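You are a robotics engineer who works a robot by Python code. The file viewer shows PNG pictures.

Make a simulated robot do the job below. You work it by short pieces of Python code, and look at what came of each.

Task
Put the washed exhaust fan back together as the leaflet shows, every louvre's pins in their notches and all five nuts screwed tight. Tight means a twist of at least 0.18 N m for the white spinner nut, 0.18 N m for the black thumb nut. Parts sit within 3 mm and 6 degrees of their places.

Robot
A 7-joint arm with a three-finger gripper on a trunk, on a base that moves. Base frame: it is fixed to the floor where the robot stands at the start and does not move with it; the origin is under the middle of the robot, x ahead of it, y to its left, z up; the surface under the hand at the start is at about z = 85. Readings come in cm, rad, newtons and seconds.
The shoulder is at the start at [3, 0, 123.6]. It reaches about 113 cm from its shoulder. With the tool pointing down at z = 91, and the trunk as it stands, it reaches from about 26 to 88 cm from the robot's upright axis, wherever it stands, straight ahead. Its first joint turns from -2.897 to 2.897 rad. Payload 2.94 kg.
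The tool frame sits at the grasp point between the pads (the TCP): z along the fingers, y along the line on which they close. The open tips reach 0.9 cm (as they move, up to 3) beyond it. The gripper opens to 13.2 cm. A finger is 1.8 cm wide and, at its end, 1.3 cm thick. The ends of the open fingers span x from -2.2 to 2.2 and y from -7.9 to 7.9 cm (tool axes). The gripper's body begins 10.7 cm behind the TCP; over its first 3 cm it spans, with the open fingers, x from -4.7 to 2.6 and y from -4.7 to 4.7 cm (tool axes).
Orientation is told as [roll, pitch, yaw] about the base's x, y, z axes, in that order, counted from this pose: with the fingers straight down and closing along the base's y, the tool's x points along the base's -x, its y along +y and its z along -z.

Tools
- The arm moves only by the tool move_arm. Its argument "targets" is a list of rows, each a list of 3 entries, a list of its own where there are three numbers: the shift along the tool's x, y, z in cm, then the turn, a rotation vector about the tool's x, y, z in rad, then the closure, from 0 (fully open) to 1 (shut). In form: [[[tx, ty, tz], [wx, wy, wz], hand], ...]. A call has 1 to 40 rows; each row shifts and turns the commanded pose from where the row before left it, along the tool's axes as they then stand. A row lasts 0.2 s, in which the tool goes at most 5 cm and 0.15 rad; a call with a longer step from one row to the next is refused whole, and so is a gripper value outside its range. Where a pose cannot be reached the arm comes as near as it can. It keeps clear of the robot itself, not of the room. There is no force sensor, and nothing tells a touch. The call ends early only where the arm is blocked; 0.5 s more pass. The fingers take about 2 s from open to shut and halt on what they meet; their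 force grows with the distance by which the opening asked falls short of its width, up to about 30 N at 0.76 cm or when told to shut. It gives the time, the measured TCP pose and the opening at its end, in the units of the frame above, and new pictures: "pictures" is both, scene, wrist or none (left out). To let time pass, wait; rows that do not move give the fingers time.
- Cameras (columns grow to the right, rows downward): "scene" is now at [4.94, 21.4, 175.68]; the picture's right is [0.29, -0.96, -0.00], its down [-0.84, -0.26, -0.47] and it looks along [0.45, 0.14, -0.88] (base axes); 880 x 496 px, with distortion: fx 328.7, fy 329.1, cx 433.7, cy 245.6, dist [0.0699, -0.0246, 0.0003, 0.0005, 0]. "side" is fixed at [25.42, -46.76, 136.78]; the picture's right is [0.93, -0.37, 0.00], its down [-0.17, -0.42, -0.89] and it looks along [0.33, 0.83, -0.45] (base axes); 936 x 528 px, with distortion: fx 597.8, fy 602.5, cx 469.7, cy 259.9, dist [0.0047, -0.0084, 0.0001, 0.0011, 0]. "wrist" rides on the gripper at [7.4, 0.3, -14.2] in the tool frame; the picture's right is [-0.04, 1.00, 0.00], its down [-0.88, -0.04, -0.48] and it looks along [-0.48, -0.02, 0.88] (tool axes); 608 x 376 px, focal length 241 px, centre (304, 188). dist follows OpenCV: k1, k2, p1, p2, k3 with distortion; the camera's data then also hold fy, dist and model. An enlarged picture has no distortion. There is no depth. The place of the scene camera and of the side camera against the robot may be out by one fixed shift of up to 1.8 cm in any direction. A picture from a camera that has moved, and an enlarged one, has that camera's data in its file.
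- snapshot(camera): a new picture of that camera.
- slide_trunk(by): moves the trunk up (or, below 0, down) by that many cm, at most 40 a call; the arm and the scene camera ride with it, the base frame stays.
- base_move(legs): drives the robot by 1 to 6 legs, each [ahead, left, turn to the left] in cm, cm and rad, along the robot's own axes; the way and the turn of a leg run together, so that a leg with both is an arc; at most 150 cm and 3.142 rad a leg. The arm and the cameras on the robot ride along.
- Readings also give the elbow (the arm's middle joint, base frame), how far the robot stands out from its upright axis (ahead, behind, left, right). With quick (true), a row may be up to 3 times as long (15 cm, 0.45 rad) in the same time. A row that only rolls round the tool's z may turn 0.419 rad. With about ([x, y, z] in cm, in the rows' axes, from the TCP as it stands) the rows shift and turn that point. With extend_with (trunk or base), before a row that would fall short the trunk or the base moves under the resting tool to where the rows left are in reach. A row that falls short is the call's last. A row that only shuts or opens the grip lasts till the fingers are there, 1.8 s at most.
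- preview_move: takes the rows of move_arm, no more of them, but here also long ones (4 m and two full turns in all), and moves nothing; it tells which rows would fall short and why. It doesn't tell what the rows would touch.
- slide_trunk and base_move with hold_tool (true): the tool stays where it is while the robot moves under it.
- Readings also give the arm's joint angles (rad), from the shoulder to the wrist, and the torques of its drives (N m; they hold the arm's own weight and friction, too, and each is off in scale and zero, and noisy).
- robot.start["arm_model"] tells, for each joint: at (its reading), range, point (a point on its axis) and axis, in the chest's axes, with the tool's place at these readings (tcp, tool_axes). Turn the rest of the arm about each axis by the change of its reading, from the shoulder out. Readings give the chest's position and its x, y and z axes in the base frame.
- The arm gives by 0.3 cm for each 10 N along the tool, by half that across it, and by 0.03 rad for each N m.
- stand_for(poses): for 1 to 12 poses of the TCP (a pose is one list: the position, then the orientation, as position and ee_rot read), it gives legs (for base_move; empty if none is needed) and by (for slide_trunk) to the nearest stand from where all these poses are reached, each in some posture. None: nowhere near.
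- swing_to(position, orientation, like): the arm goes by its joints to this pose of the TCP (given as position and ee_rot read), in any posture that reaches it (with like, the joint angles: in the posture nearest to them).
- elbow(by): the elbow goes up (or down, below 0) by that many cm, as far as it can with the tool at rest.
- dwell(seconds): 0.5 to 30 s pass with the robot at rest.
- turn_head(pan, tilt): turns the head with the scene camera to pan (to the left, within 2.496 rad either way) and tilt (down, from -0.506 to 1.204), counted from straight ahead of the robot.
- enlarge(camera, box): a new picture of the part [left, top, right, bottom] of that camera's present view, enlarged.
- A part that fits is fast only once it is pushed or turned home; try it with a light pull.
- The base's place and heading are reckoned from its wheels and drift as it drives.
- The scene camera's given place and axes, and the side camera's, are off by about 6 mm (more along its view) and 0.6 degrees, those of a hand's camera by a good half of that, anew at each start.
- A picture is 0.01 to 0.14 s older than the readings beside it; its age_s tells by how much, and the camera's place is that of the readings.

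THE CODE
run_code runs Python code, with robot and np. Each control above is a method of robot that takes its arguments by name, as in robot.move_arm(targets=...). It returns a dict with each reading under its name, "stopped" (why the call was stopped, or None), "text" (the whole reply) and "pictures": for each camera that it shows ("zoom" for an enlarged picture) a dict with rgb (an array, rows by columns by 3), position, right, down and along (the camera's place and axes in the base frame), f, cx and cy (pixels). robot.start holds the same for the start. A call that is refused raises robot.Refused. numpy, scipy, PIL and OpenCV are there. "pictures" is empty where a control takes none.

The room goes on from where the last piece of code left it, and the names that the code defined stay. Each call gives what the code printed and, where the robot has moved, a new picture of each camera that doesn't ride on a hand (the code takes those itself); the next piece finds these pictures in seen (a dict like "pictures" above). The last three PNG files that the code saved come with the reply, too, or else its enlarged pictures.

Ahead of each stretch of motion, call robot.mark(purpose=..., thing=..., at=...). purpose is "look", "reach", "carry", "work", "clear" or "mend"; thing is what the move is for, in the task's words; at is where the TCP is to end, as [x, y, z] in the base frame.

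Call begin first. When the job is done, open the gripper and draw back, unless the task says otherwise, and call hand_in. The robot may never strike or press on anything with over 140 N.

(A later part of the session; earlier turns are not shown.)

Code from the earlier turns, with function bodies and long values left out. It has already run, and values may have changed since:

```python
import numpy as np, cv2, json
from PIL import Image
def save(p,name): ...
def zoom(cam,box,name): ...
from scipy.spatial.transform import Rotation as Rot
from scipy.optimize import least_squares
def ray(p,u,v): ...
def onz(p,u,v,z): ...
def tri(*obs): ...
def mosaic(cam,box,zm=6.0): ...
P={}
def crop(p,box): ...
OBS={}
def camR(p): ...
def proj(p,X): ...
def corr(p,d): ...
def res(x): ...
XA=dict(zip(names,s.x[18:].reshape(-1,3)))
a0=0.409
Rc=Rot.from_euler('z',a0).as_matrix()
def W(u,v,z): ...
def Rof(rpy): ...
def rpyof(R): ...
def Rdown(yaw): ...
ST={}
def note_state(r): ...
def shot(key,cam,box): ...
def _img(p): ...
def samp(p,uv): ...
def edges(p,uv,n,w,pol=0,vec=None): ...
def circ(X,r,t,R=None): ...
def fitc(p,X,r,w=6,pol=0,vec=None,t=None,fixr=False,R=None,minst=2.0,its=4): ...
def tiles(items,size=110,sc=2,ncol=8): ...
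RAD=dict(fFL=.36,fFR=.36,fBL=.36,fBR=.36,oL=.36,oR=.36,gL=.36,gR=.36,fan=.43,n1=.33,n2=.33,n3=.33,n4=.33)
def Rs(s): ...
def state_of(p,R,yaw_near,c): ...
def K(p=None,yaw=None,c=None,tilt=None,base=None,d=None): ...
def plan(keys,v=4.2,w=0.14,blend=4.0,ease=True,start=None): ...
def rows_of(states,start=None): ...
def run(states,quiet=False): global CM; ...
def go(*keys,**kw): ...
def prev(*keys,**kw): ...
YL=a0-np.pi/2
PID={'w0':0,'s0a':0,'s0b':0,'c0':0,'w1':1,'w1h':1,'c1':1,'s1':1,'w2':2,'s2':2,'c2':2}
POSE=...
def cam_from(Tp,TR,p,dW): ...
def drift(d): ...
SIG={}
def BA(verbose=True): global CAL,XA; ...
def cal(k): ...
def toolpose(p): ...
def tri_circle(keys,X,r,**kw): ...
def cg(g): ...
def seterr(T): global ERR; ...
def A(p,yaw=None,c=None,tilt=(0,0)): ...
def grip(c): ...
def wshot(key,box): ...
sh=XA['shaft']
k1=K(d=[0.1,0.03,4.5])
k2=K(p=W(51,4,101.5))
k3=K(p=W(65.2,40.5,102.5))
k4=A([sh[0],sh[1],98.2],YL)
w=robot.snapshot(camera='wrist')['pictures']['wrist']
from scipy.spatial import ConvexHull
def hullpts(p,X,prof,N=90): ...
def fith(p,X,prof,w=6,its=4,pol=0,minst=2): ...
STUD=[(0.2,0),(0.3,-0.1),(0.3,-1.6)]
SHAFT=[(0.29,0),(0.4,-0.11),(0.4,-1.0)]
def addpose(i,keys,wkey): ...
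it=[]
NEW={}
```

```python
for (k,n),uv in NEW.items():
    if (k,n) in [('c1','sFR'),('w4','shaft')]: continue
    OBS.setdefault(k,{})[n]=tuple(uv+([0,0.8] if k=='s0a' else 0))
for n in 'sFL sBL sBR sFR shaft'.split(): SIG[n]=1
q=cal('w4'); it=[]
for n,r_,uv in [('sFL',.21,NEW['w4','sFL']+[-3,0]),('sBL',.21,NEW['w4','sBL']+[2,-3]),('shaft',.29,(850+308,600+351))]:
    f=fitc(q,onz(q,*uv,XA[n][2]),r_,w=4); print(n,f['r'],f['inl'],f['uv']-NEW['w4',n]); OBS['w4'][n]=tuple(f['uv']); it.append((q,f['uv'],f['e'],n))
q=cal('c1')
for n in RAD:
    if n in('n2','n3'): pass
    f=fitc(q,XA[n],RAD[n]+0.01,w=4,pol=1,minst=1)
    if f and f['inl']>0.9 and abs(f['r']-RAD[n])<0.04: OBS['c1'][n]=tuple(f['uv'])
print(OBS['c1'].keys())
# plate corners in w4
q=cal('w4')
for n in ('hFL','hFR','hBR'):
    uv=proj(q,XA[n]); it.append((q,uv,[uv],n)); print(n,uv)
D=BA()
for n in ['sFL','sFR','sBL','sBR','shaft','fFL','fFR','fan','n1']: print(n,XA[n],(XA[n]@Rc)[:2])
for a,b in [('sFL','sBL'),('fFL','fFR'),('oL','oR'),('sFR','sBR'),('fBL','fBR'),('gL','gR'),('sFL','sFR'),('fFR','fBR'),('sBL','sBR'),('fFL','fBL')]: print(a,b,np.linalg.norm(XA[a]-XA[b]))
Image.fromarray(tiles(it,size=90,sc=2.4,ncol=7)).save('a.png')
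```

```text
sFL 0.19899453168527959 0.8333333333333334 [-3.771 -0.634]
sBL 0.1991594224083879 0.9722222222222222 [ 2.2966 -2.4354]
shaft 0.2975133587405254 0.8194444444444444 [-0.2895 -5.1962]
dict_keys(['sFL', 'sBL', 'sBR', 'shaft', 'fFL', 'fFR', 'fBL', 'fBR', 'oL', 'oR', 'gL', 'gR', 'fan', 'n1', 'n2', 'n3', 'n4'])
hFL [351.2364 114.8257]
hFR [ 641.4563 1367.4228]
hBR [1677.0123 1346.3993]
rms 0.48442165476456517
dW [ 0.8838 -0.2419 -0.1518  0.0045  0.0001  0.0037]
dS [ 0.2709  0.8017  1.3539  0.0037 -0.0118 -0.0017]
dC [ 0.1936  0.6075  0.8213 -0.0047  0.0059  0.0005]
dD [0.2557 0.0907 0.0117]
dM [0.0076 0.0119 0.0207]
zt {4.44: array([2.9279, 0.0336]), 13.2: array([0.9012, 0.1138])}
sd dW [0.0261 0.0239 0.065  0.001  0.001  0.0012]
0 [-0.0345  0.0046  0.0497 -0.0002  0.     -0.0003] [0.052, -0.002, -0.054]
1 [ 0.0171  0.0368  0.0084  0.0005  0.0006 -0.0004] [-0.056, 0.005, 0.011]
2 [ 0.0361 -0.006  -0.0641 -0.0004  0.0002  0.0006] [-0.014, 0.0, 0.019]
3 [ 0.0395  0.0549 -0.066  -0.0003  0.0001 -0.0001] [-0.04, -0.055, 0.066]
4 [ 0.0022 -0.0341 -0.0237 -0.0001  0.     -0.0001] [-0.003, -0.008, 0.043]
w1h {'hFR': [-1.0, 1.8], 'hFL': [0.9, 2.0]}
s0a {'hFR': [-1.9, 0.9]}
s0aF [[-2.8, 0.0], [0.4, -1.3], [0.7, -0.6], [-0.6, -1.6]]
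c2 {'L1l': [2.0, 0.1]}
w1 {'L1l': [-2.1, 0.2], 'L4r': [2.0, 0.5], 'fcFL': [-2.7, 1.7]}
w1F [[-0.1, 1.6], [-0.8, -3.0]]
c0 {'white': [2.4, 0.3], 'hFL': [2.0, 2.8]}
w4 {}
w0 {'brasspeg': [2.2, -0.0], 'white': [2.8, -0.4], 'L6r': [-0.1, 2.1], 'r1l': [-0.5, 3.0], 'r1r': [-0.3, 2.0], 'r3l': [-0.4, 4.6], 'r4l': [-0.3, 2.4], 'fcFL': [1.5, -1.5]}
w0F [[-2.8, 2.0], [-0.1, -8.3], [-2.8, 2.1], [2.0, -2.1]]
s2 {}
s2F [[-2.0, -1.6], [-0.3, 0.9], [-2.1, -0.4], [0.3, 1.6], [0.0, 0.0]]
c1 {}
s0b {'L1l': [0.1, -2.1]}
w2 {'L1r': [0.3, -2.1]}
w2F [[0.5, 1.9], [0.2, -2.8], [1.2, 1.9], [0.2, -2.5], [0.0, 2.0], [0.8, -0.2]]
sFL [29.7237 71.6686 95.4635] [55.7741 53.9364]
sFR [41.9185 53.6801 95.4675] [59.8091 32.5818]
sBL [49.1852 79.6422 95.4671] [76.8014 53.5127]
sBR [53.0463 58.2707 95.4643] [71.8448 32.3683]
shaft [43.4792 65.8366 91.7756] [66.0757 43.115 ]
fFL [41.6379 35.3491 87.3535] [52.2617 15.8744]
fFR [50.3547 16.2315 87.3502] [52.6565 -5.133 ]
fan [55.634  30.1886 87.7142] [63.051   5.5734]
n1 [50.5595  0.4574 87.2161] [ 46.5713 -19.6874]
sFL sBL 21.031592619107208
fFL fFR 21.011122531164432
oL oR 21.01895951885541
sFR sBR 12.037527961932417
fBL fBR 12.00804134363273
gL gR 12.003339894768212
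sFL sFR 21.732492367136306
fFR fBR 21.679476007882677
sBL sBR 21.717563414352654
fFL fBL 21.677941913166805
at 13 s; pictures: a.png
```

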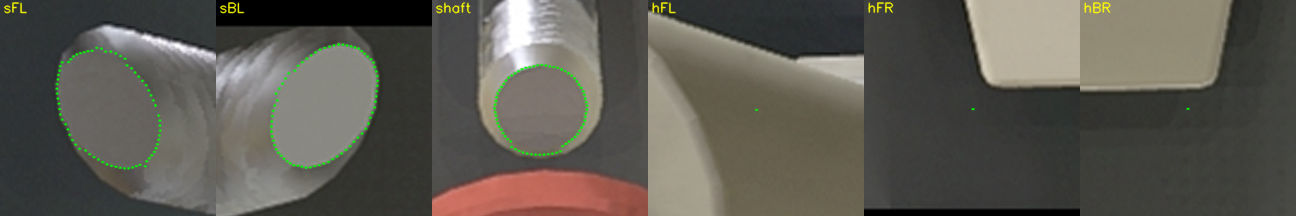

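```python
OBS['w4'].update(hFR=(646.5,1357.5),hBR=(1688.3,1337.2))
D=BA(False); print(D['w4'],XA['shaft'],CAL['dT'][4],D['cam4'])
def fit_rigid(views,X,R,free=(0,1,2,3,4),w=6,its=5,prior=None,show=None):
    """views: list of (cam, model points Nx3, tangents Nx3, weight, pol)"""
    X=np.array(X,float); R=np.array(R,float); X0,R0_=X.copy(),R.copy(); free=list(free)
    for it in range(its):
        dat=[]
        for q,M,Tg,wt,pol in views:
            uv=proj(q,M@R.T+X); tg=proj(q,(M+1e-2*Tg)@R.T+X)-uv; n=np.stack([tg[:,1],-tg[:,0]],-1); n/=np.linalg.norm(n,axis=1)[:,None]
            if pol: n*=np.sign(((uv-uv.mean(0))*n).sum(1))[:,None]
            e,st=edges(q,uv,n,max(w*0.65**it,2.0),pol); h,wd=q['rgb'].shape[:2]
            ok=(st>1.2)&(e[:,0]>1)&(e[:,1]>1)&(e[:,0]<wd-1)&(e[:,1]<h-1); dat.append((q,M[ok],e[ok],n[ok],wt))
        def app(x):
            d=np.zeros(6); d[free]=x; return X+d[:3],Rot.from_rotvec(d[3:]).as_matrix()@R
        def f(x):
            X2,R2=app(x); r=[((proj(q,M@R2.T+X2)-e)*n).sum(1)*wt for q,M,e,n,wt in dat]
            if prior is not None: r.append(np.r_[X2-X0,Rot.from_matrix(R2@R0_.T).as_rotvec()]/prior)
            return np.concatenate(r)
        s=least_squares(f,np.zeros(len(free)),loss='cauchy',f_scale=0.7,x_scale=[[1,1,1,.1,.1,.1][i] for i in free]); X,R=app(s.x)
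    st=[(len(M),round(float(np.median(np.abs(((proj(q,M@R.T+X)-e)*n).sum(1)))),2)) for q,M,e,n,wt in dat if len(M)]
    return X,R,st,dat
def cm_(r,z=0,a=0,b=360,n=72,c=(0,0)):
    t=np.radians(np.linspace(a,b,n,endpoint=False)); return np.stack([c[0]+r*np.cos(t),c[1]+r*np.sin(t),z+0*t],-1),np.stack([-np.sin(t),np.cos(t),0*t],-1)
qw,qs=cal('w4'),cal('s4'); Tp,TR=qw['T']
f=fitc(qw,onz(qw,850+311,600+481,Tp[2]-2.44),0.49,w=5); f2=fitc(qw,f['X'],1.28,w=6); print(f['r'],f['inl'],f2['r'],f2['inl'],(f['X']-Tp)@TR,(f2['X']-Tp)@TR)
g=fitc(qs,onz(qs,513,180,Tp[2]-2.44),0.49,w=3); print(g['r'],g['inl'])
Xw,e=tri((qw,*f['uv']),(qs,*g['uv'])); print(Xw,e,(Xw-Tp)@TR)
q3=cal('w3'); f3=fitc(q3,onz(q3,322,420,87.0),0.49,w=5); print('at grasp',(f3['X']-q3['T'][0])@q3['T'][1],f3['r'],f3['inl'])
print(seterr(qw['T']))
Image.fromarray(tiles([(qw,f['uv'],np.r_[f['e'],f2['e']],'w')],size=220,sc=2)).save('a.png')
Image.fromarray(tiles([(qs,g['uv'],np.r_[g['e'][::3],proj(qs,circ(Xw,1.28,np.linspace(0,6.28,30)))],'s')],size=110,sc=4)).save('b.png')
```

```text
rms 0.49163448555286476
dW [ 0.8889 -0.2384 -0.152   0.0043 -0.0001  0.0037]
dS [ 0.2648  0.7976  1.3403  0.0036 -0.0117 -0.0018]
dC [ 0.1682  0.6172  0.8281 -0.0046  0.0061  0.0005]
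dD [0.2535 0.0878 0.0117]
dM [0.008  0.0115 0.0206]
zt {4.44: array([2.9282, 0.0344]), 13.2: array([0.9012, 0.1154])}
sd dW [0.0259 0.0237 0.065  0.0009 0.001  0.0012]
{'sFL': [0.0, -0.0], 'sBL': [0.0, -0.0], 'shaft': [-0.0, -0.0], 'hFR': [0.2, 1.4], 'hBR': [-2.2, 0.5]} [43.479  65.8323 91.7769] [ 0.002  -0.0374 -0.0222 -0.0004  0.0001 -0.0002] [-0.003, -0.008, 0.044]
0.49585703342060783 0.9027777777777778 1.2571087100665055 0.8194444444444444 [-0.024   0.0659  2.4398] [-0.0324  0.0517  2.4398]
0.45461471610586895 1.0
[43.5121 65.6758 95.9448] [np.float64(0.024895893522492094), np.float64(0.024895893522509083)] [-0.0214  0.0444  2.4629]
at grasp [-0.0251  0.0677  2.4438] 0.4955017408351179 0.875
[ 0.0128 -0.1257  0.3078  0.0011  0.0027 -0.0004  0.    ]
at 13 s; pictures: a.png, b.png
```

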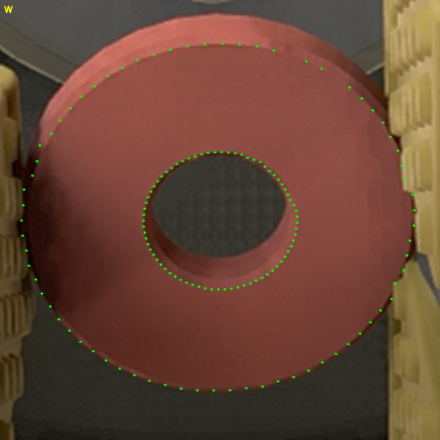

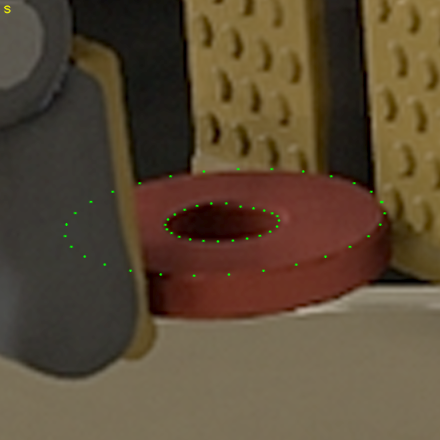

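```python
sh=XA['shaft'].copy()
for z in (88.0,88.3,88.6,88.9): print(z,proj(qw,circ([sh[0],sh[1],z],0.4,np.array([a0+np.pi/2])))-[850,600])
hold=np.array([-0.02,0.06,2.85])
def tcp_for(X,hold,yaw,tilt=(0,0)): return np.asarray(X)-Rs([0,0,0,*tilt,yaw])@hold
go(A(tcp_for(sh+[0,0,0.35],hold,YL),YL),v=2)
wshot('w5',[115,0,500,235]); 
def pnp(key,feats,verbose=True,w=8):
    """refine the tool pose of a wrist picture on known round features: (X, r, pol)"""
    p=P[key]; Tp,TR=toolpose(p); ob=[]
    q=cam_from(Tp,TR,p,CAL['dW']); q['rgb']=p['rgb']; q['_g']=_img(p)
    for ft in feats:
        X,r_,pol=ft[:3]; kw=ft[3] if len(ft)>3 else {}
        f=fith(q,X,r_,w=w) if isinstance(r_,list) else fitc(q,X,r_,w=w,pol=pol,fixr=True,**kw)
        if f and f['inl']>0.45: ob.append((X,f['uv']))
        if verbose and f: print('  feat',round(f['inl'],2),(f['uv']-proj(q,X)).round(1))
    def mk(x): return Tp+x[:3],Rot.from_rotvec(x[3:]).as_matrix()@TR
    def f(x):
        c=cam_from(*mk(x),p,CAL['dW']); return np.r_[np.concatenate([(proj(c,X)-uv)/1.0 for X,uv in ob]+[[]]),x[:3]/0.05,x[3:]/0.0007]
    s=least_squares(f,np.zeros(6),loss='soft_l1',x_scale=[1,1,1,.02,.02,.02]); T=mk(s.x)
    if verbose: print('pnp shift',s.x,'res',s.fun[:-6].round(1))
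    q=cam_from(*T,p,CAL['dW']); q['rgb']=p['rgb']; q['_g']=_img(p); q['T']=T; return q
def overlay(q,curves,box=None,sc=1,gamma=0.8,col=(0,255,0)):
    h,w=q['rgb'].shape[:2]; l,t,r_,b=[int(v) for v in (box if box is not None else (0,0,w,h))]
    im=cv2.warpAffine(q['rgb'],np.array([[sc,0,-l*sc+(sc-1)/2],[0,sc,-t*sc+(sc-1)/2]],float),(int((r_-l)*sc),int((b-t)*sc)),flags=cv2.INTER_CUBIC)
    im=(255*(im/255.)**gamma).astype(np.uint8)
    for c in curves:
        c=np.asarray(c); uv=proj(q,c) if c.shape[-1]==3 else c
        for u in np.atleast_2d(uv): cv2.circle(im,(int(((u[0]-l)*sc-0.5)*16),int(((u[1]-t)*sc-0.5)*16)),12,col,-1,cv2.LINE_AA,4)
    return im
def around(q,X,h,v=None): u=proj(q,X); v=h if v is None else v; return (u[0]-h,u[1]-v,u[0]+h,u[1]+v)
def sv(name,*ims):
    H=max(i.shape[0] for i in ims); Image.fromarray(np.hstack([np.pad(i,((0,H-i.shape[0]),(0,0),(0,0))) for i in ims])).save(name)
TT=np.linspace(0,2*np.pi,36,endpoint=False)
q=cal('w5'); Tp,TR=q['T']; print('washer bottom - shaft tip',Tp+TR@hold-sh)
shot('s5','side',[262,155,418,243]); qs=cal('s5')
sv('a.png',overlay(q,[circ(sh,0.3,TT),circ(sh+[0,0,-2.5],0.4,TT),circ(sh+[0,0,-3.2],0.4,TT)],around(q,sh+[0,0,-1],130,180),2),overlay(qs,[circ(sh,0.3,TT[::3]),circ(Tp+TR@[-0.02,0.06,2.45],0.49,TT[::3])],around(qs,sh,90,90),4))
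```

```text
88.0 [[304.8378 253.0874]]
88.3 [[305.0122 258.3113]]
88.6 [[305.1902 263.646 ]]
88.9 [[305.3721 269.095 ]]
t 14.8 n 4 cmd [43.4032 65.9525 94.6691 -0.0011 -0.0027 -1.1614  0.8455] err [-0.0432 -0.2425  0.2709  0.0022 -0.     -0.0016] gap 2.44 
  q [-0.367, 0.553, 0.445, 1.447, 0.0, 0.688, 1.988] tau [1.09, -29.82, -23.52, -10.68, -0.12, -0.19, 0.04] trunk [-30.0, 24.0]
washer bottom - shaft tip [ 0.0277 -0.1384  0.3839]
at 15 s; pictures: scene, side, a.png
```

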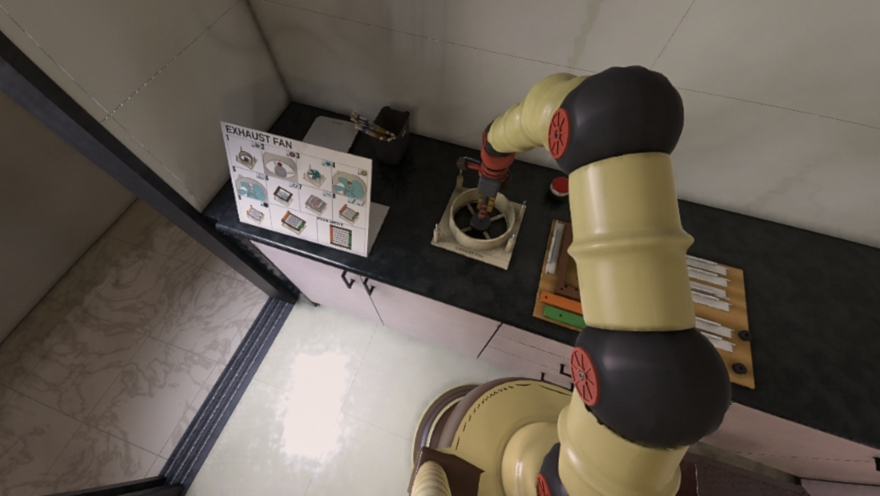

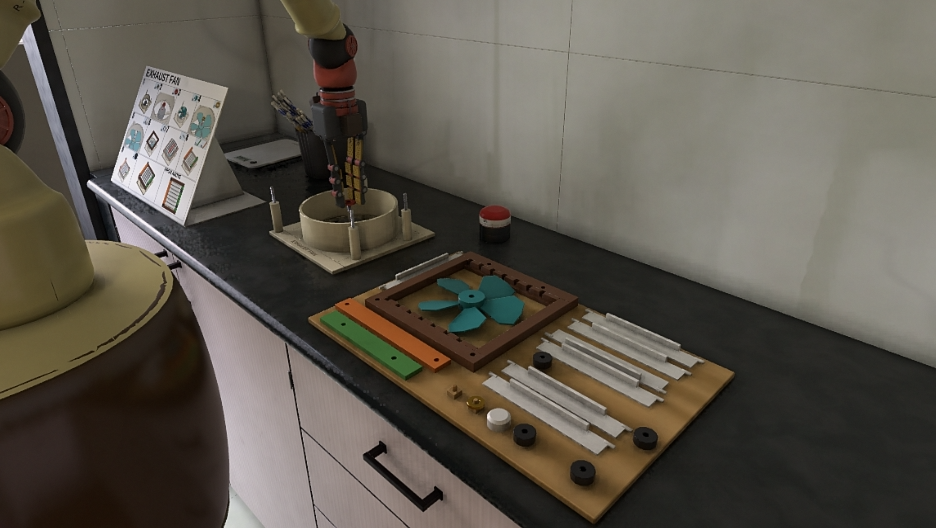

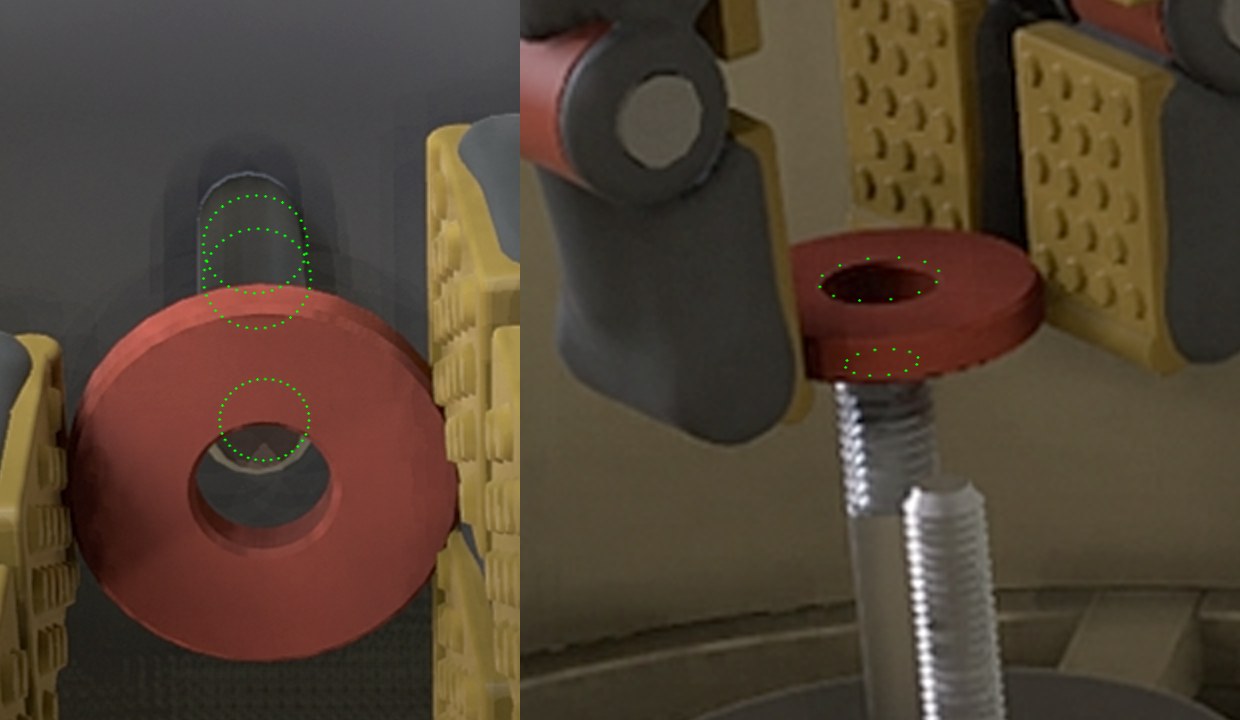

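```python
d=W(0.0,0.10,0)
run([K(d=d+[0,0,-0.15]),K(d=d+[0,0,-0.5]),K(d=d+[0,0,-0.9]),K(d=d+[0,0,-1.3])])
wshot('w6',[255,110,357,225]); q=cal('w6'); Tp,TR=q['T']; print('washer bottom - shaft tip',Tp+TR@hold-sh)
sv('a.png',overlay(q,[circ(sh,0.3,TT),circ(Tp+TR@[-0.02,0.06,2.45],0.49,TT)],around(q,sh+[0,0,-1],130,150),2))
```

```text
t 15.9 n 4 cmd [43.3634 66.0442 93.3691 -0.0011 -0.0027 -1.1614  0.8455] err [ 0.0366 -0.2042  0.1609  0.0015  0.0018 -0.0016] gap 2.44 
  q [-0.368, 0.576, 0.452, 1.436, 0.0, 0.672, 1.99] tau [1.07, -30.61, -24.05, -10.87, -0.15, -0.43, 0.06] trunk [-30.0, 24.0]
washer bottom - shaft tip [ 0.0367  0.0186 -1.0915]
at 16 s; pictures: scene, side, a.png
```

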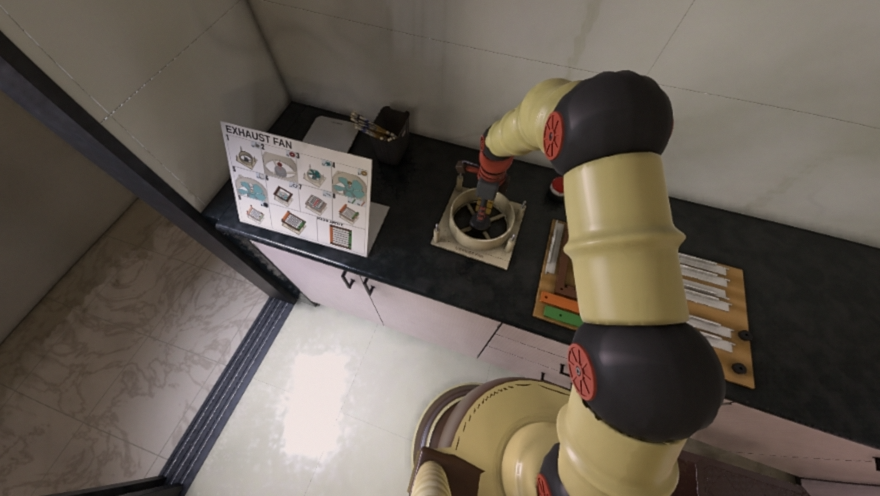

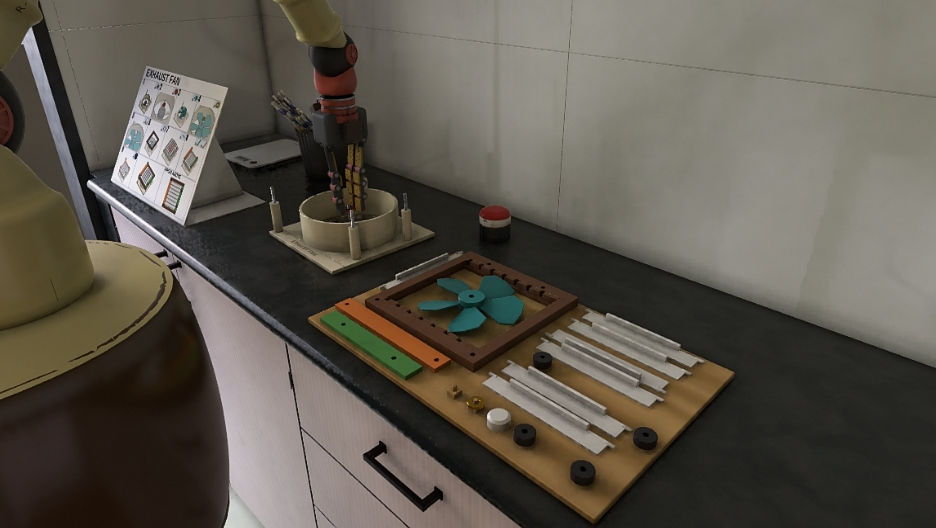

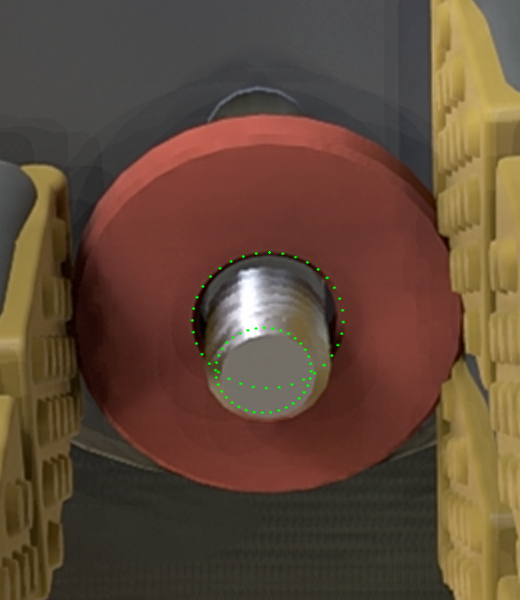

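```python
go(K(d=[0,0,-2.58]),v=1.5)
robot.mark(purpose='clear',thing='red washer',at=[43.5,65.8,91.0])
grip(cg(3.5))
wshot('w7',[255,110,357,225]); q=cal('w7'); Tp,TR=q['T']; print(Tp)
f=fitc(q,[sh[0],sh[1],88.25],1.26,w=10); print(f['X'],f['r'],f['inl'])
sv('a.png',overlay(q,[circ(sh,0.3,TT),f['e']],around(q,sh+[0,0,-2],160,200),1.5))
C={k:cal(k) for k in ('w0','w1','s0a','c0','c1','s0b','w2')}
for a,b,c in [((1372,671),(1170,600),(1133,1013)),((1306,654),(1099,554),(1135,1054)),((1218,802),(974,658),(1310,1027)),((1259,867),(1008,737),(1357,975)),((1440,803),(1217,750),(1228,914)),((1404,858),(1170,787),(1290,906))]:
    X,e=tri((C['w0'],*a),(C['w1'],*b),(C['s0a'],*c)); d=(X-XA['fan'])@Rc; print(X[2].round(2),'r',np.hypot(*d[:2]).round(2),'ang',np.degrees(np.arctan2(d[1],d[0])).round(1),np.round(e,2))
Xh,fs=tri_circle(['w0','w1','s0a','c0'],XA['fan'],1.75,w=6)
```

```text
t 17.0 n 4 cmd [43.3634 66.0442 90.7891 -0.0011 -0.0027 -1.1614  0.8455] err [-0.0034 -0.3042  0.2709  0.0022 -0.     -0.0016] gap 2.44 
  q [-0.367, 0.609, 0.468, 1.422, 0.0, 0.634, 1.988] tau [1.1, -30.21, -24.04, -10.61, -0.16, -0.1, 0.07] trunk [-30.0, 24.0]
t 18.0 n 1 cmd [43.3634 66.0442 90.7891 -0.0011 -0.0027 -1.1614  0.7318] err [-0.0334 -0.2142  0.1909  0.0022 -0.     -0.0016] gap 3.54 
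  q [-0.368, 0.611, 0.466, 1.421, 0.0, 0.637, 1.99] tau [0.98, -30.35, -23.73, -10.36, -0.13, -0.23, 0.06] trunk [-30.0, 24.0]
[43.3766 65.8016 91.0065]
[43.4198 65.799  88.25  ] 1.2843836167453948 0.8333333333333334
85.91 r 6.54 ang -167.2 [0.02 0.05 0.07]
86.13 r 8.35 ang -158.1 [0.02 0.01 0.01]
87.39 r 8.42 ang -127.9 [0.04 0.05 0.02]
87.64 r 6.75 ang -115.8 [0.01 0.04 0.03]
86.61 r 2.2 ang -164.6 [0.05 0.07 0.04]
87.07 r 2.29 ang -120.3 [0.06 0.03 0.04]
[55.6244 30.1927 87.7441] [63.0438  5.5811] miss [0.004 0.003 0.006 0.01 ] r [np.float64(2.08), np.float64(2.089), np.float64(2.059), np.float64(2.096)] inl [np.float64(0.99), np.float64(0.99), np.float64(0.83), np.float64(1.0)]
at 18 s; pictures: scene, side, a.png
```

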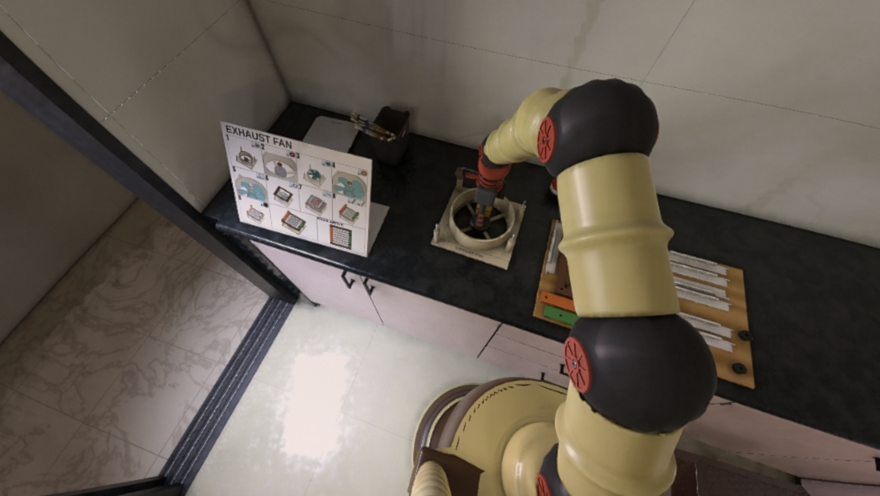

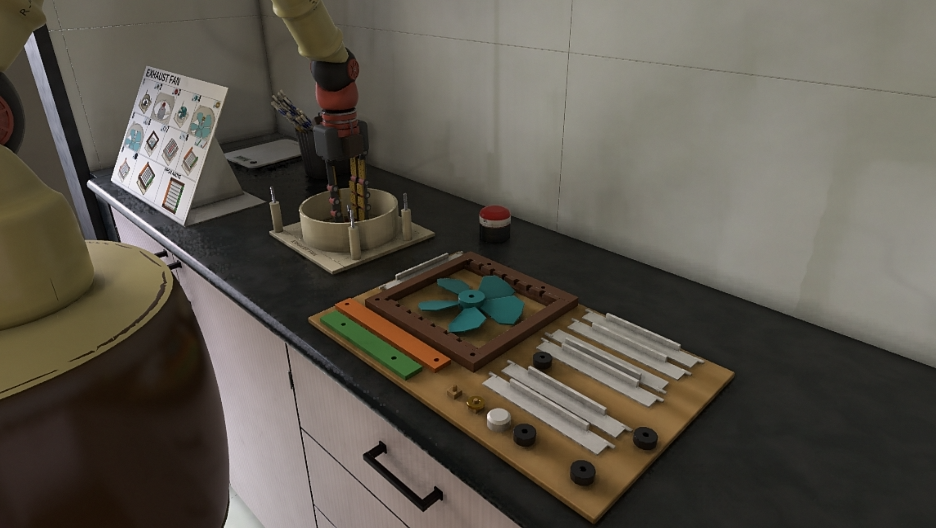

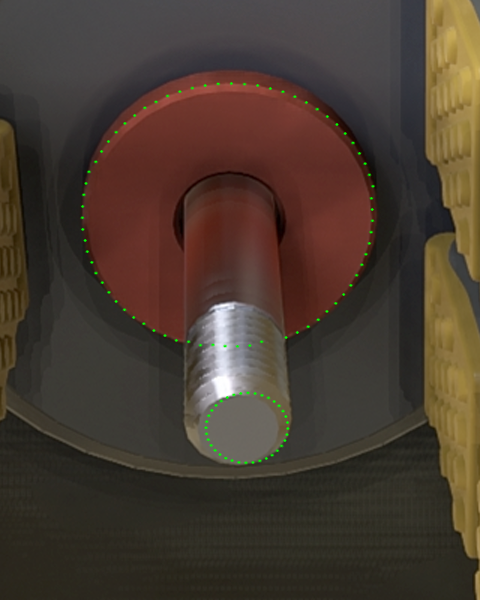

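```python
L=mosaic('scene',[215,115,380,260])
hh,ww=L['rgb'].shape[:2]; print(hh,ww); save(L,'a.png')
```

```text
867 989
at 18 s; pictures: a.png
```

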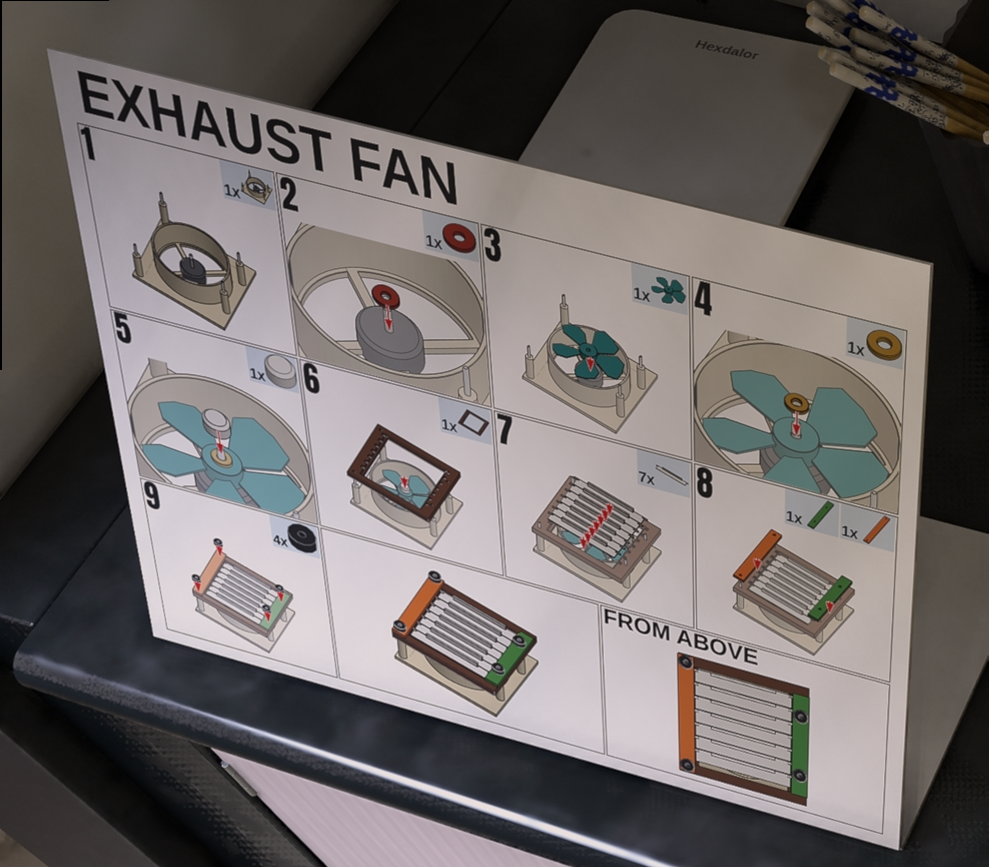

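```python
H_=cv2.getPerspectiveTransform(np.float32([[48,49],[932,263],[900,848],[153,636]]),np.float32([[0,0],[2400,0],[2400,1950],[0,1950]]))
LF=cv2.warpPerspective(L['rgb'],H_,(2400,1950),flags=cv2.INTER_CUBIC)
sv('a.png',LF[250:800,1200:2350]); sv('b.png',LF[1330:1900,600:2350])
```

```text
at 18 s; pictures: a.png, b.png
```

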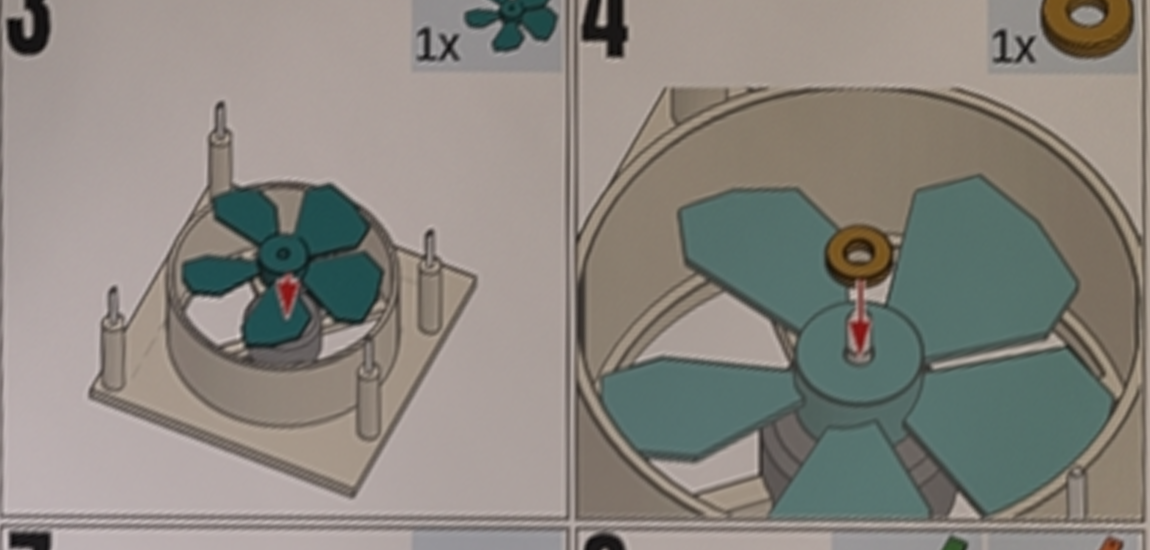

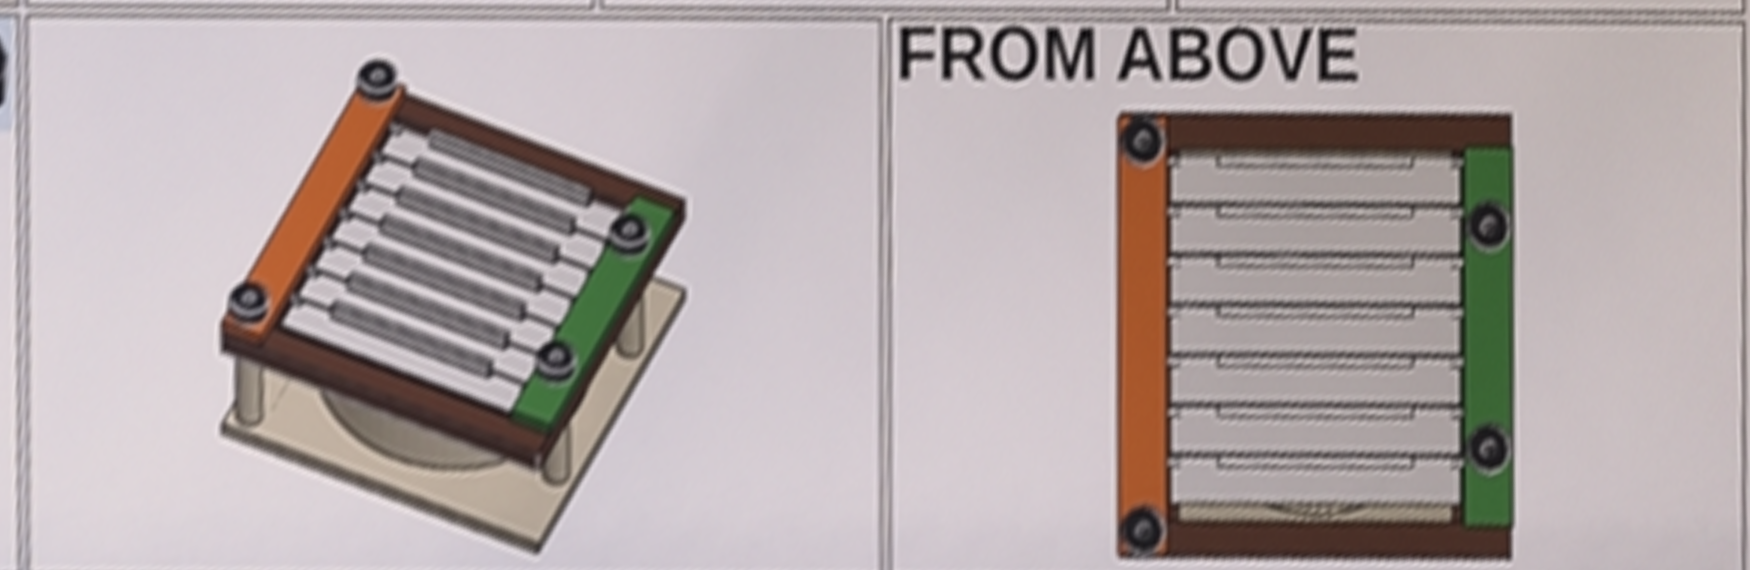

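```python
XA['fanhub']=np.array([55.63,30.19,87.73]); YF=a0+np.radians(-67)
ERR=np.array([0.03,-0.15,0.2,0.002,0,-0.001,0])
robot.mark(purpose='reach',thing='fan (impeller)',at=[55.63,30.19,90.1])
hub=XA['fanhub']
go(K(d=[0,0,10.5]),K(p=W(65,24,101.5),yaw=-0.95,c=cg(5.3)),A([hub[0],hub[1],97.5],YF,cg(5.3)),A([hub[0],hub[1],92.3],YF,cg(5.3)))
wshot('w8',[130,0,490,260]); sv('a.png',cv2.resize(P['w8']['rgb'],None,fx=0.5,fy=0.5,interpolation=cv2.INTER_AREA))
q=pnp('w8',[(XA['fan'],0.455,1),(XA['fanhub'],2.08,0),(XA['fFL'],0.38,1),(XA['fBL'],0.38,1),(XA['oL'],0.38,1),(XA['fBR'],0.38,1)])
print(seterr(q['T']), q['T'][0])
```

```text
t 22.1 n 15 cmd [55.6    30.34   92.1    -0.002   0.     -0.7594  0.5955] err [-0.1    -0.12    0.2     0.0012  0.0021  0.0044] gap 5.27 
  q [0.264, 0.44, 0.555, 1.606, 0.005, 0.539, 0.948] tau [0.72, -26.66, -22.16, -9.13, -0.18, -0.26, 0.08] trunk [-30.0, 24.0]
  feat 0.89 [ 1.2 -2.9]
  feat 0.79 [ 3.1 -1.4]
  feat 0.9 [ 6.6 -4.5]
  feat 0.4 [ 1.2 -3. ]
pnp shift [ 0.021  -0.0717 -0.0554 -0.     -0.     -0.0003] res [ 1.3  0.2 -0.6 -1.3 -0.4  0.9]
[-0.1113 -0.1405  0.1055  0.0016  0.0028  0.0035  0.    ] [55.4887 30.1995 92.2055]
at 22 s; pictures: scene, side, a.png
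```

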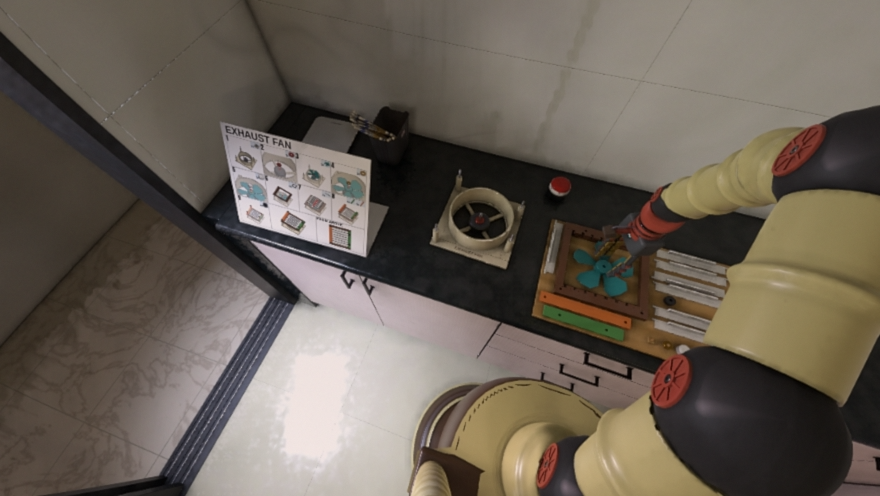

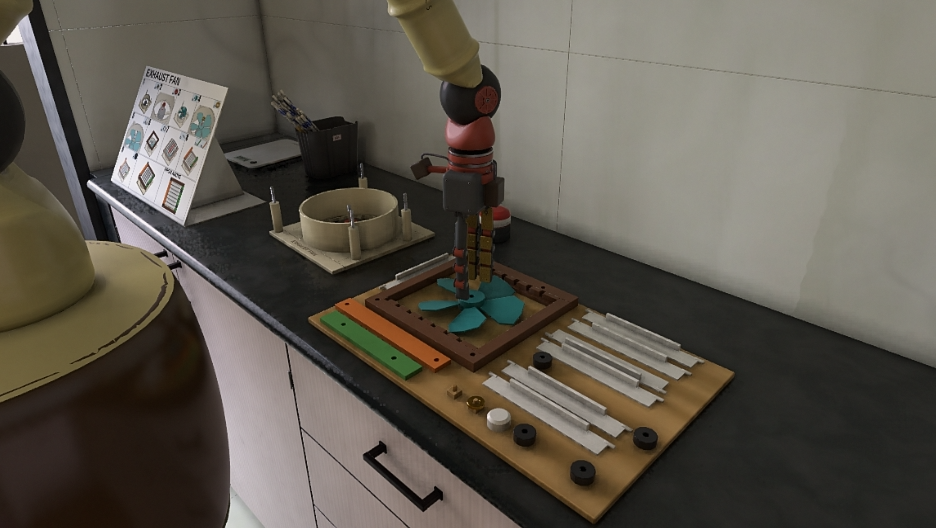

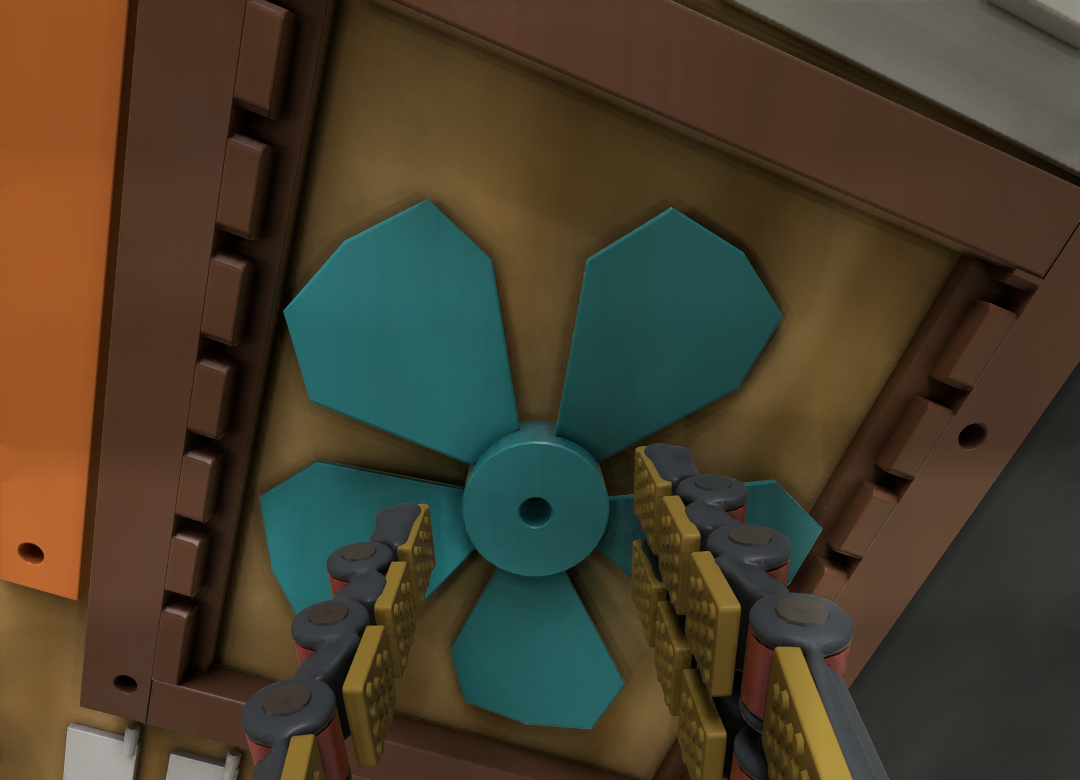

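```python
def addobs(key,q,ns,w=5):
    for n in ns:
        f=fitc(q,XA[n],{**RAD,'shaft':0.29}.get(n,0.2)+0.015*(n[0] in 'fog'),w=w,pol=1 if n in RAD else 0,minst=1)
        if f: print(n,round(f['r'],3),round(f['inl'],2),(f['uv']-proj(q,XA[n])).round(1))
        if f and f['inl']>0.75: OBS.setdefault(key,{})[n]=tuple(f['uv'])
addobs('w8',q,['fan','fBL','fFR','oR']); addpose(8,['w8'],'w8')
go(A([hub[0],hub[1],90.1],YF,cg(4.9)),v=1.5)
grip(cg(3.3))
wshot('w9',[130,0,490,260]); shot('s9','side',[395,255,551,343])
q=cal('w9'); Tp,TR=q['T']; f=fitc(q,XA['fan'],0.455,w=12,pol=1); print(f['X'],f['r'],f['inl'],(f['X']-Tp)@TR)
sv('a.png',overlay(q,[f['e']],around(q,hub,330,260),1)); save(P['s9'],'b.png')
```

```text
fan 0.45 0.93 [-1.5 -0.1]
fBL 0.367 0.9 [-0.6 -0.1]
fFR 0.371 0.94 [-1.6  0.9]
oR 0.381 0.94 [-2.4  0. ]
t 23.5 n 4 cmd [55.7413 30.3305 89.9945 -0.0016 -0.0028 -0.7639  0.6258] err [-0.0613 -0.1205  0.2055  0.0018 -0.0057  0.0039] gap 4.99 
  q [0.264, 0.471, 0.569, 1.588, 0.0, 0.499, 0.958] tau [0.4, -26.0, -21.17, -8.42, -0.08, -0.13, 0.1] trunk [-30.0, 24.0]
t 25.0 n 1 cmd [55.7413 30.3305 89.9945 -0.0016 -0.0028 -0.7639  0.747 ] err [-0.2013 -0.1305  0.0555  0.0032 -0.0042  0.0039] gap 3.88 
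  q [0.264, 0.471, 0.569, 1.588, 0.003, 0.501, 0.953] tau [1.37, -25.55, -21.57, -8.98, -0.22, -0.31, 0.05] trunk [-30.0, 24.0]
[55.559  30.2427 87.7125] 0.4513250837658555 0.8333333333333334 [ 0.0159 -0.0166  2.4079]
at 25 s; pictures: scene, side, a.png, b.png
```

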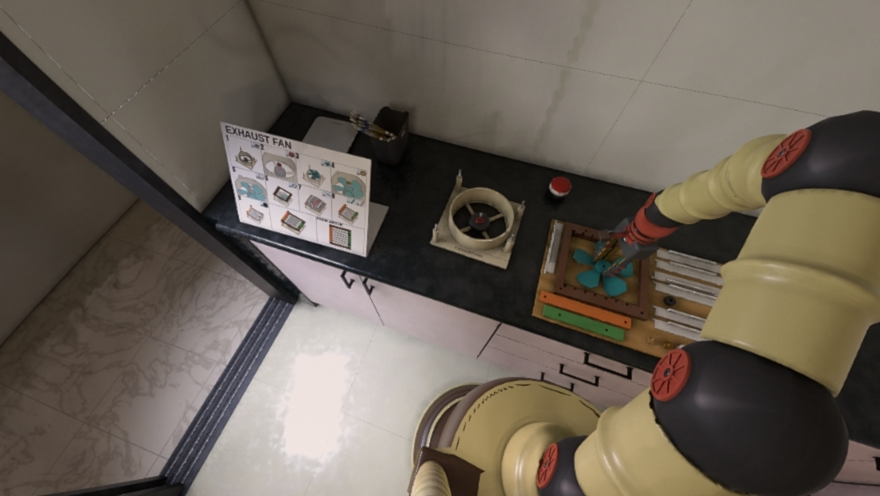

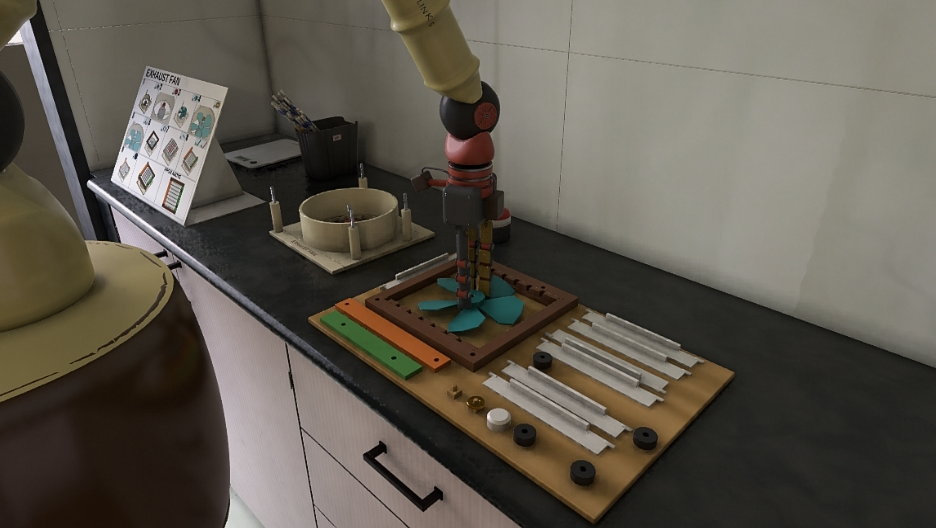

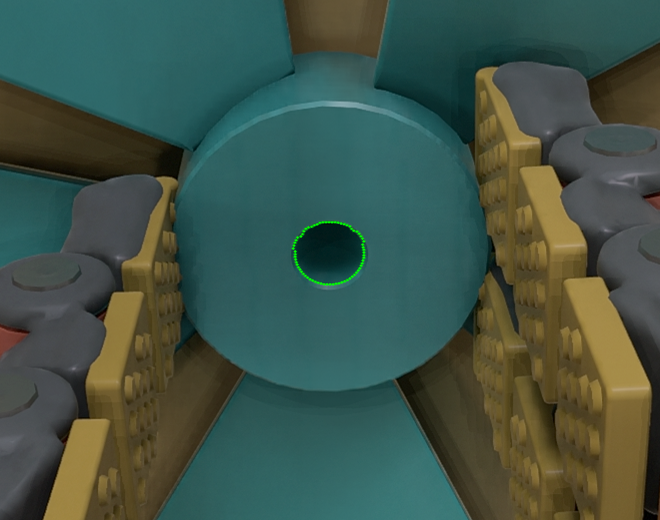

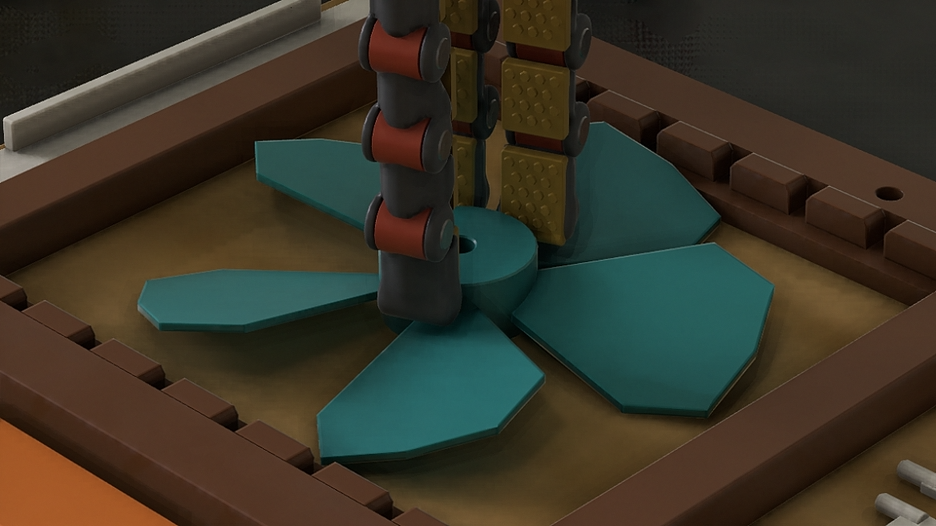

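```python
YF2=a0+np.radians(-87.6); holdF=np.array([0.02,0.0,4.41])
ERR=np.array([0.0,-0.18,0.25,0.002,0.001,-0.001,0])
robot.mark(purpose='carry',thing='fan (impeller)',at=[43.48,65.83,92.7])
t=tcp_for(sh,holdF,YF2)
go(K(d=[0,0,8]),K(p=W(63.5,12,102.5)),A([t[0],t[1],102.8],YF2),A([t[0],t[1],t[2]+1.0],YF2),v=3.6,blend=3)
wshot('w10',[115,0,500,260]); shot('s10','side',[262,155,418,243]); shot('c10','scene',[415,170,561,252])
sv('a.png',cv2.resize(P['w10']['rgb'],None,fx=0.5,fy=0.5,interpolation=cv2.INTER_AREA)); save(P['s10'],'b.png'); save(P['c10'],'c.png')
```

```text
t 29.4 n 16 cmd [43.4877 65.9943 96.9369 -0.002  -0.001  -1.1189  0.747 ] err [-0.2077 -0.3243  0.3931  0.0025  0.0023 -0.0001] gap 3.88 
  q [-0.367, 0.51, 0.463, 1.435, 0.003, 0.731, 1.943] tau [1.07, -29.67, -24.6, -11.61, 0.0, -0.09, 0.03] trunk [-30.0, 24.0]
at 29 s; pictures: scene, side, a.png, b.png, c.png
```

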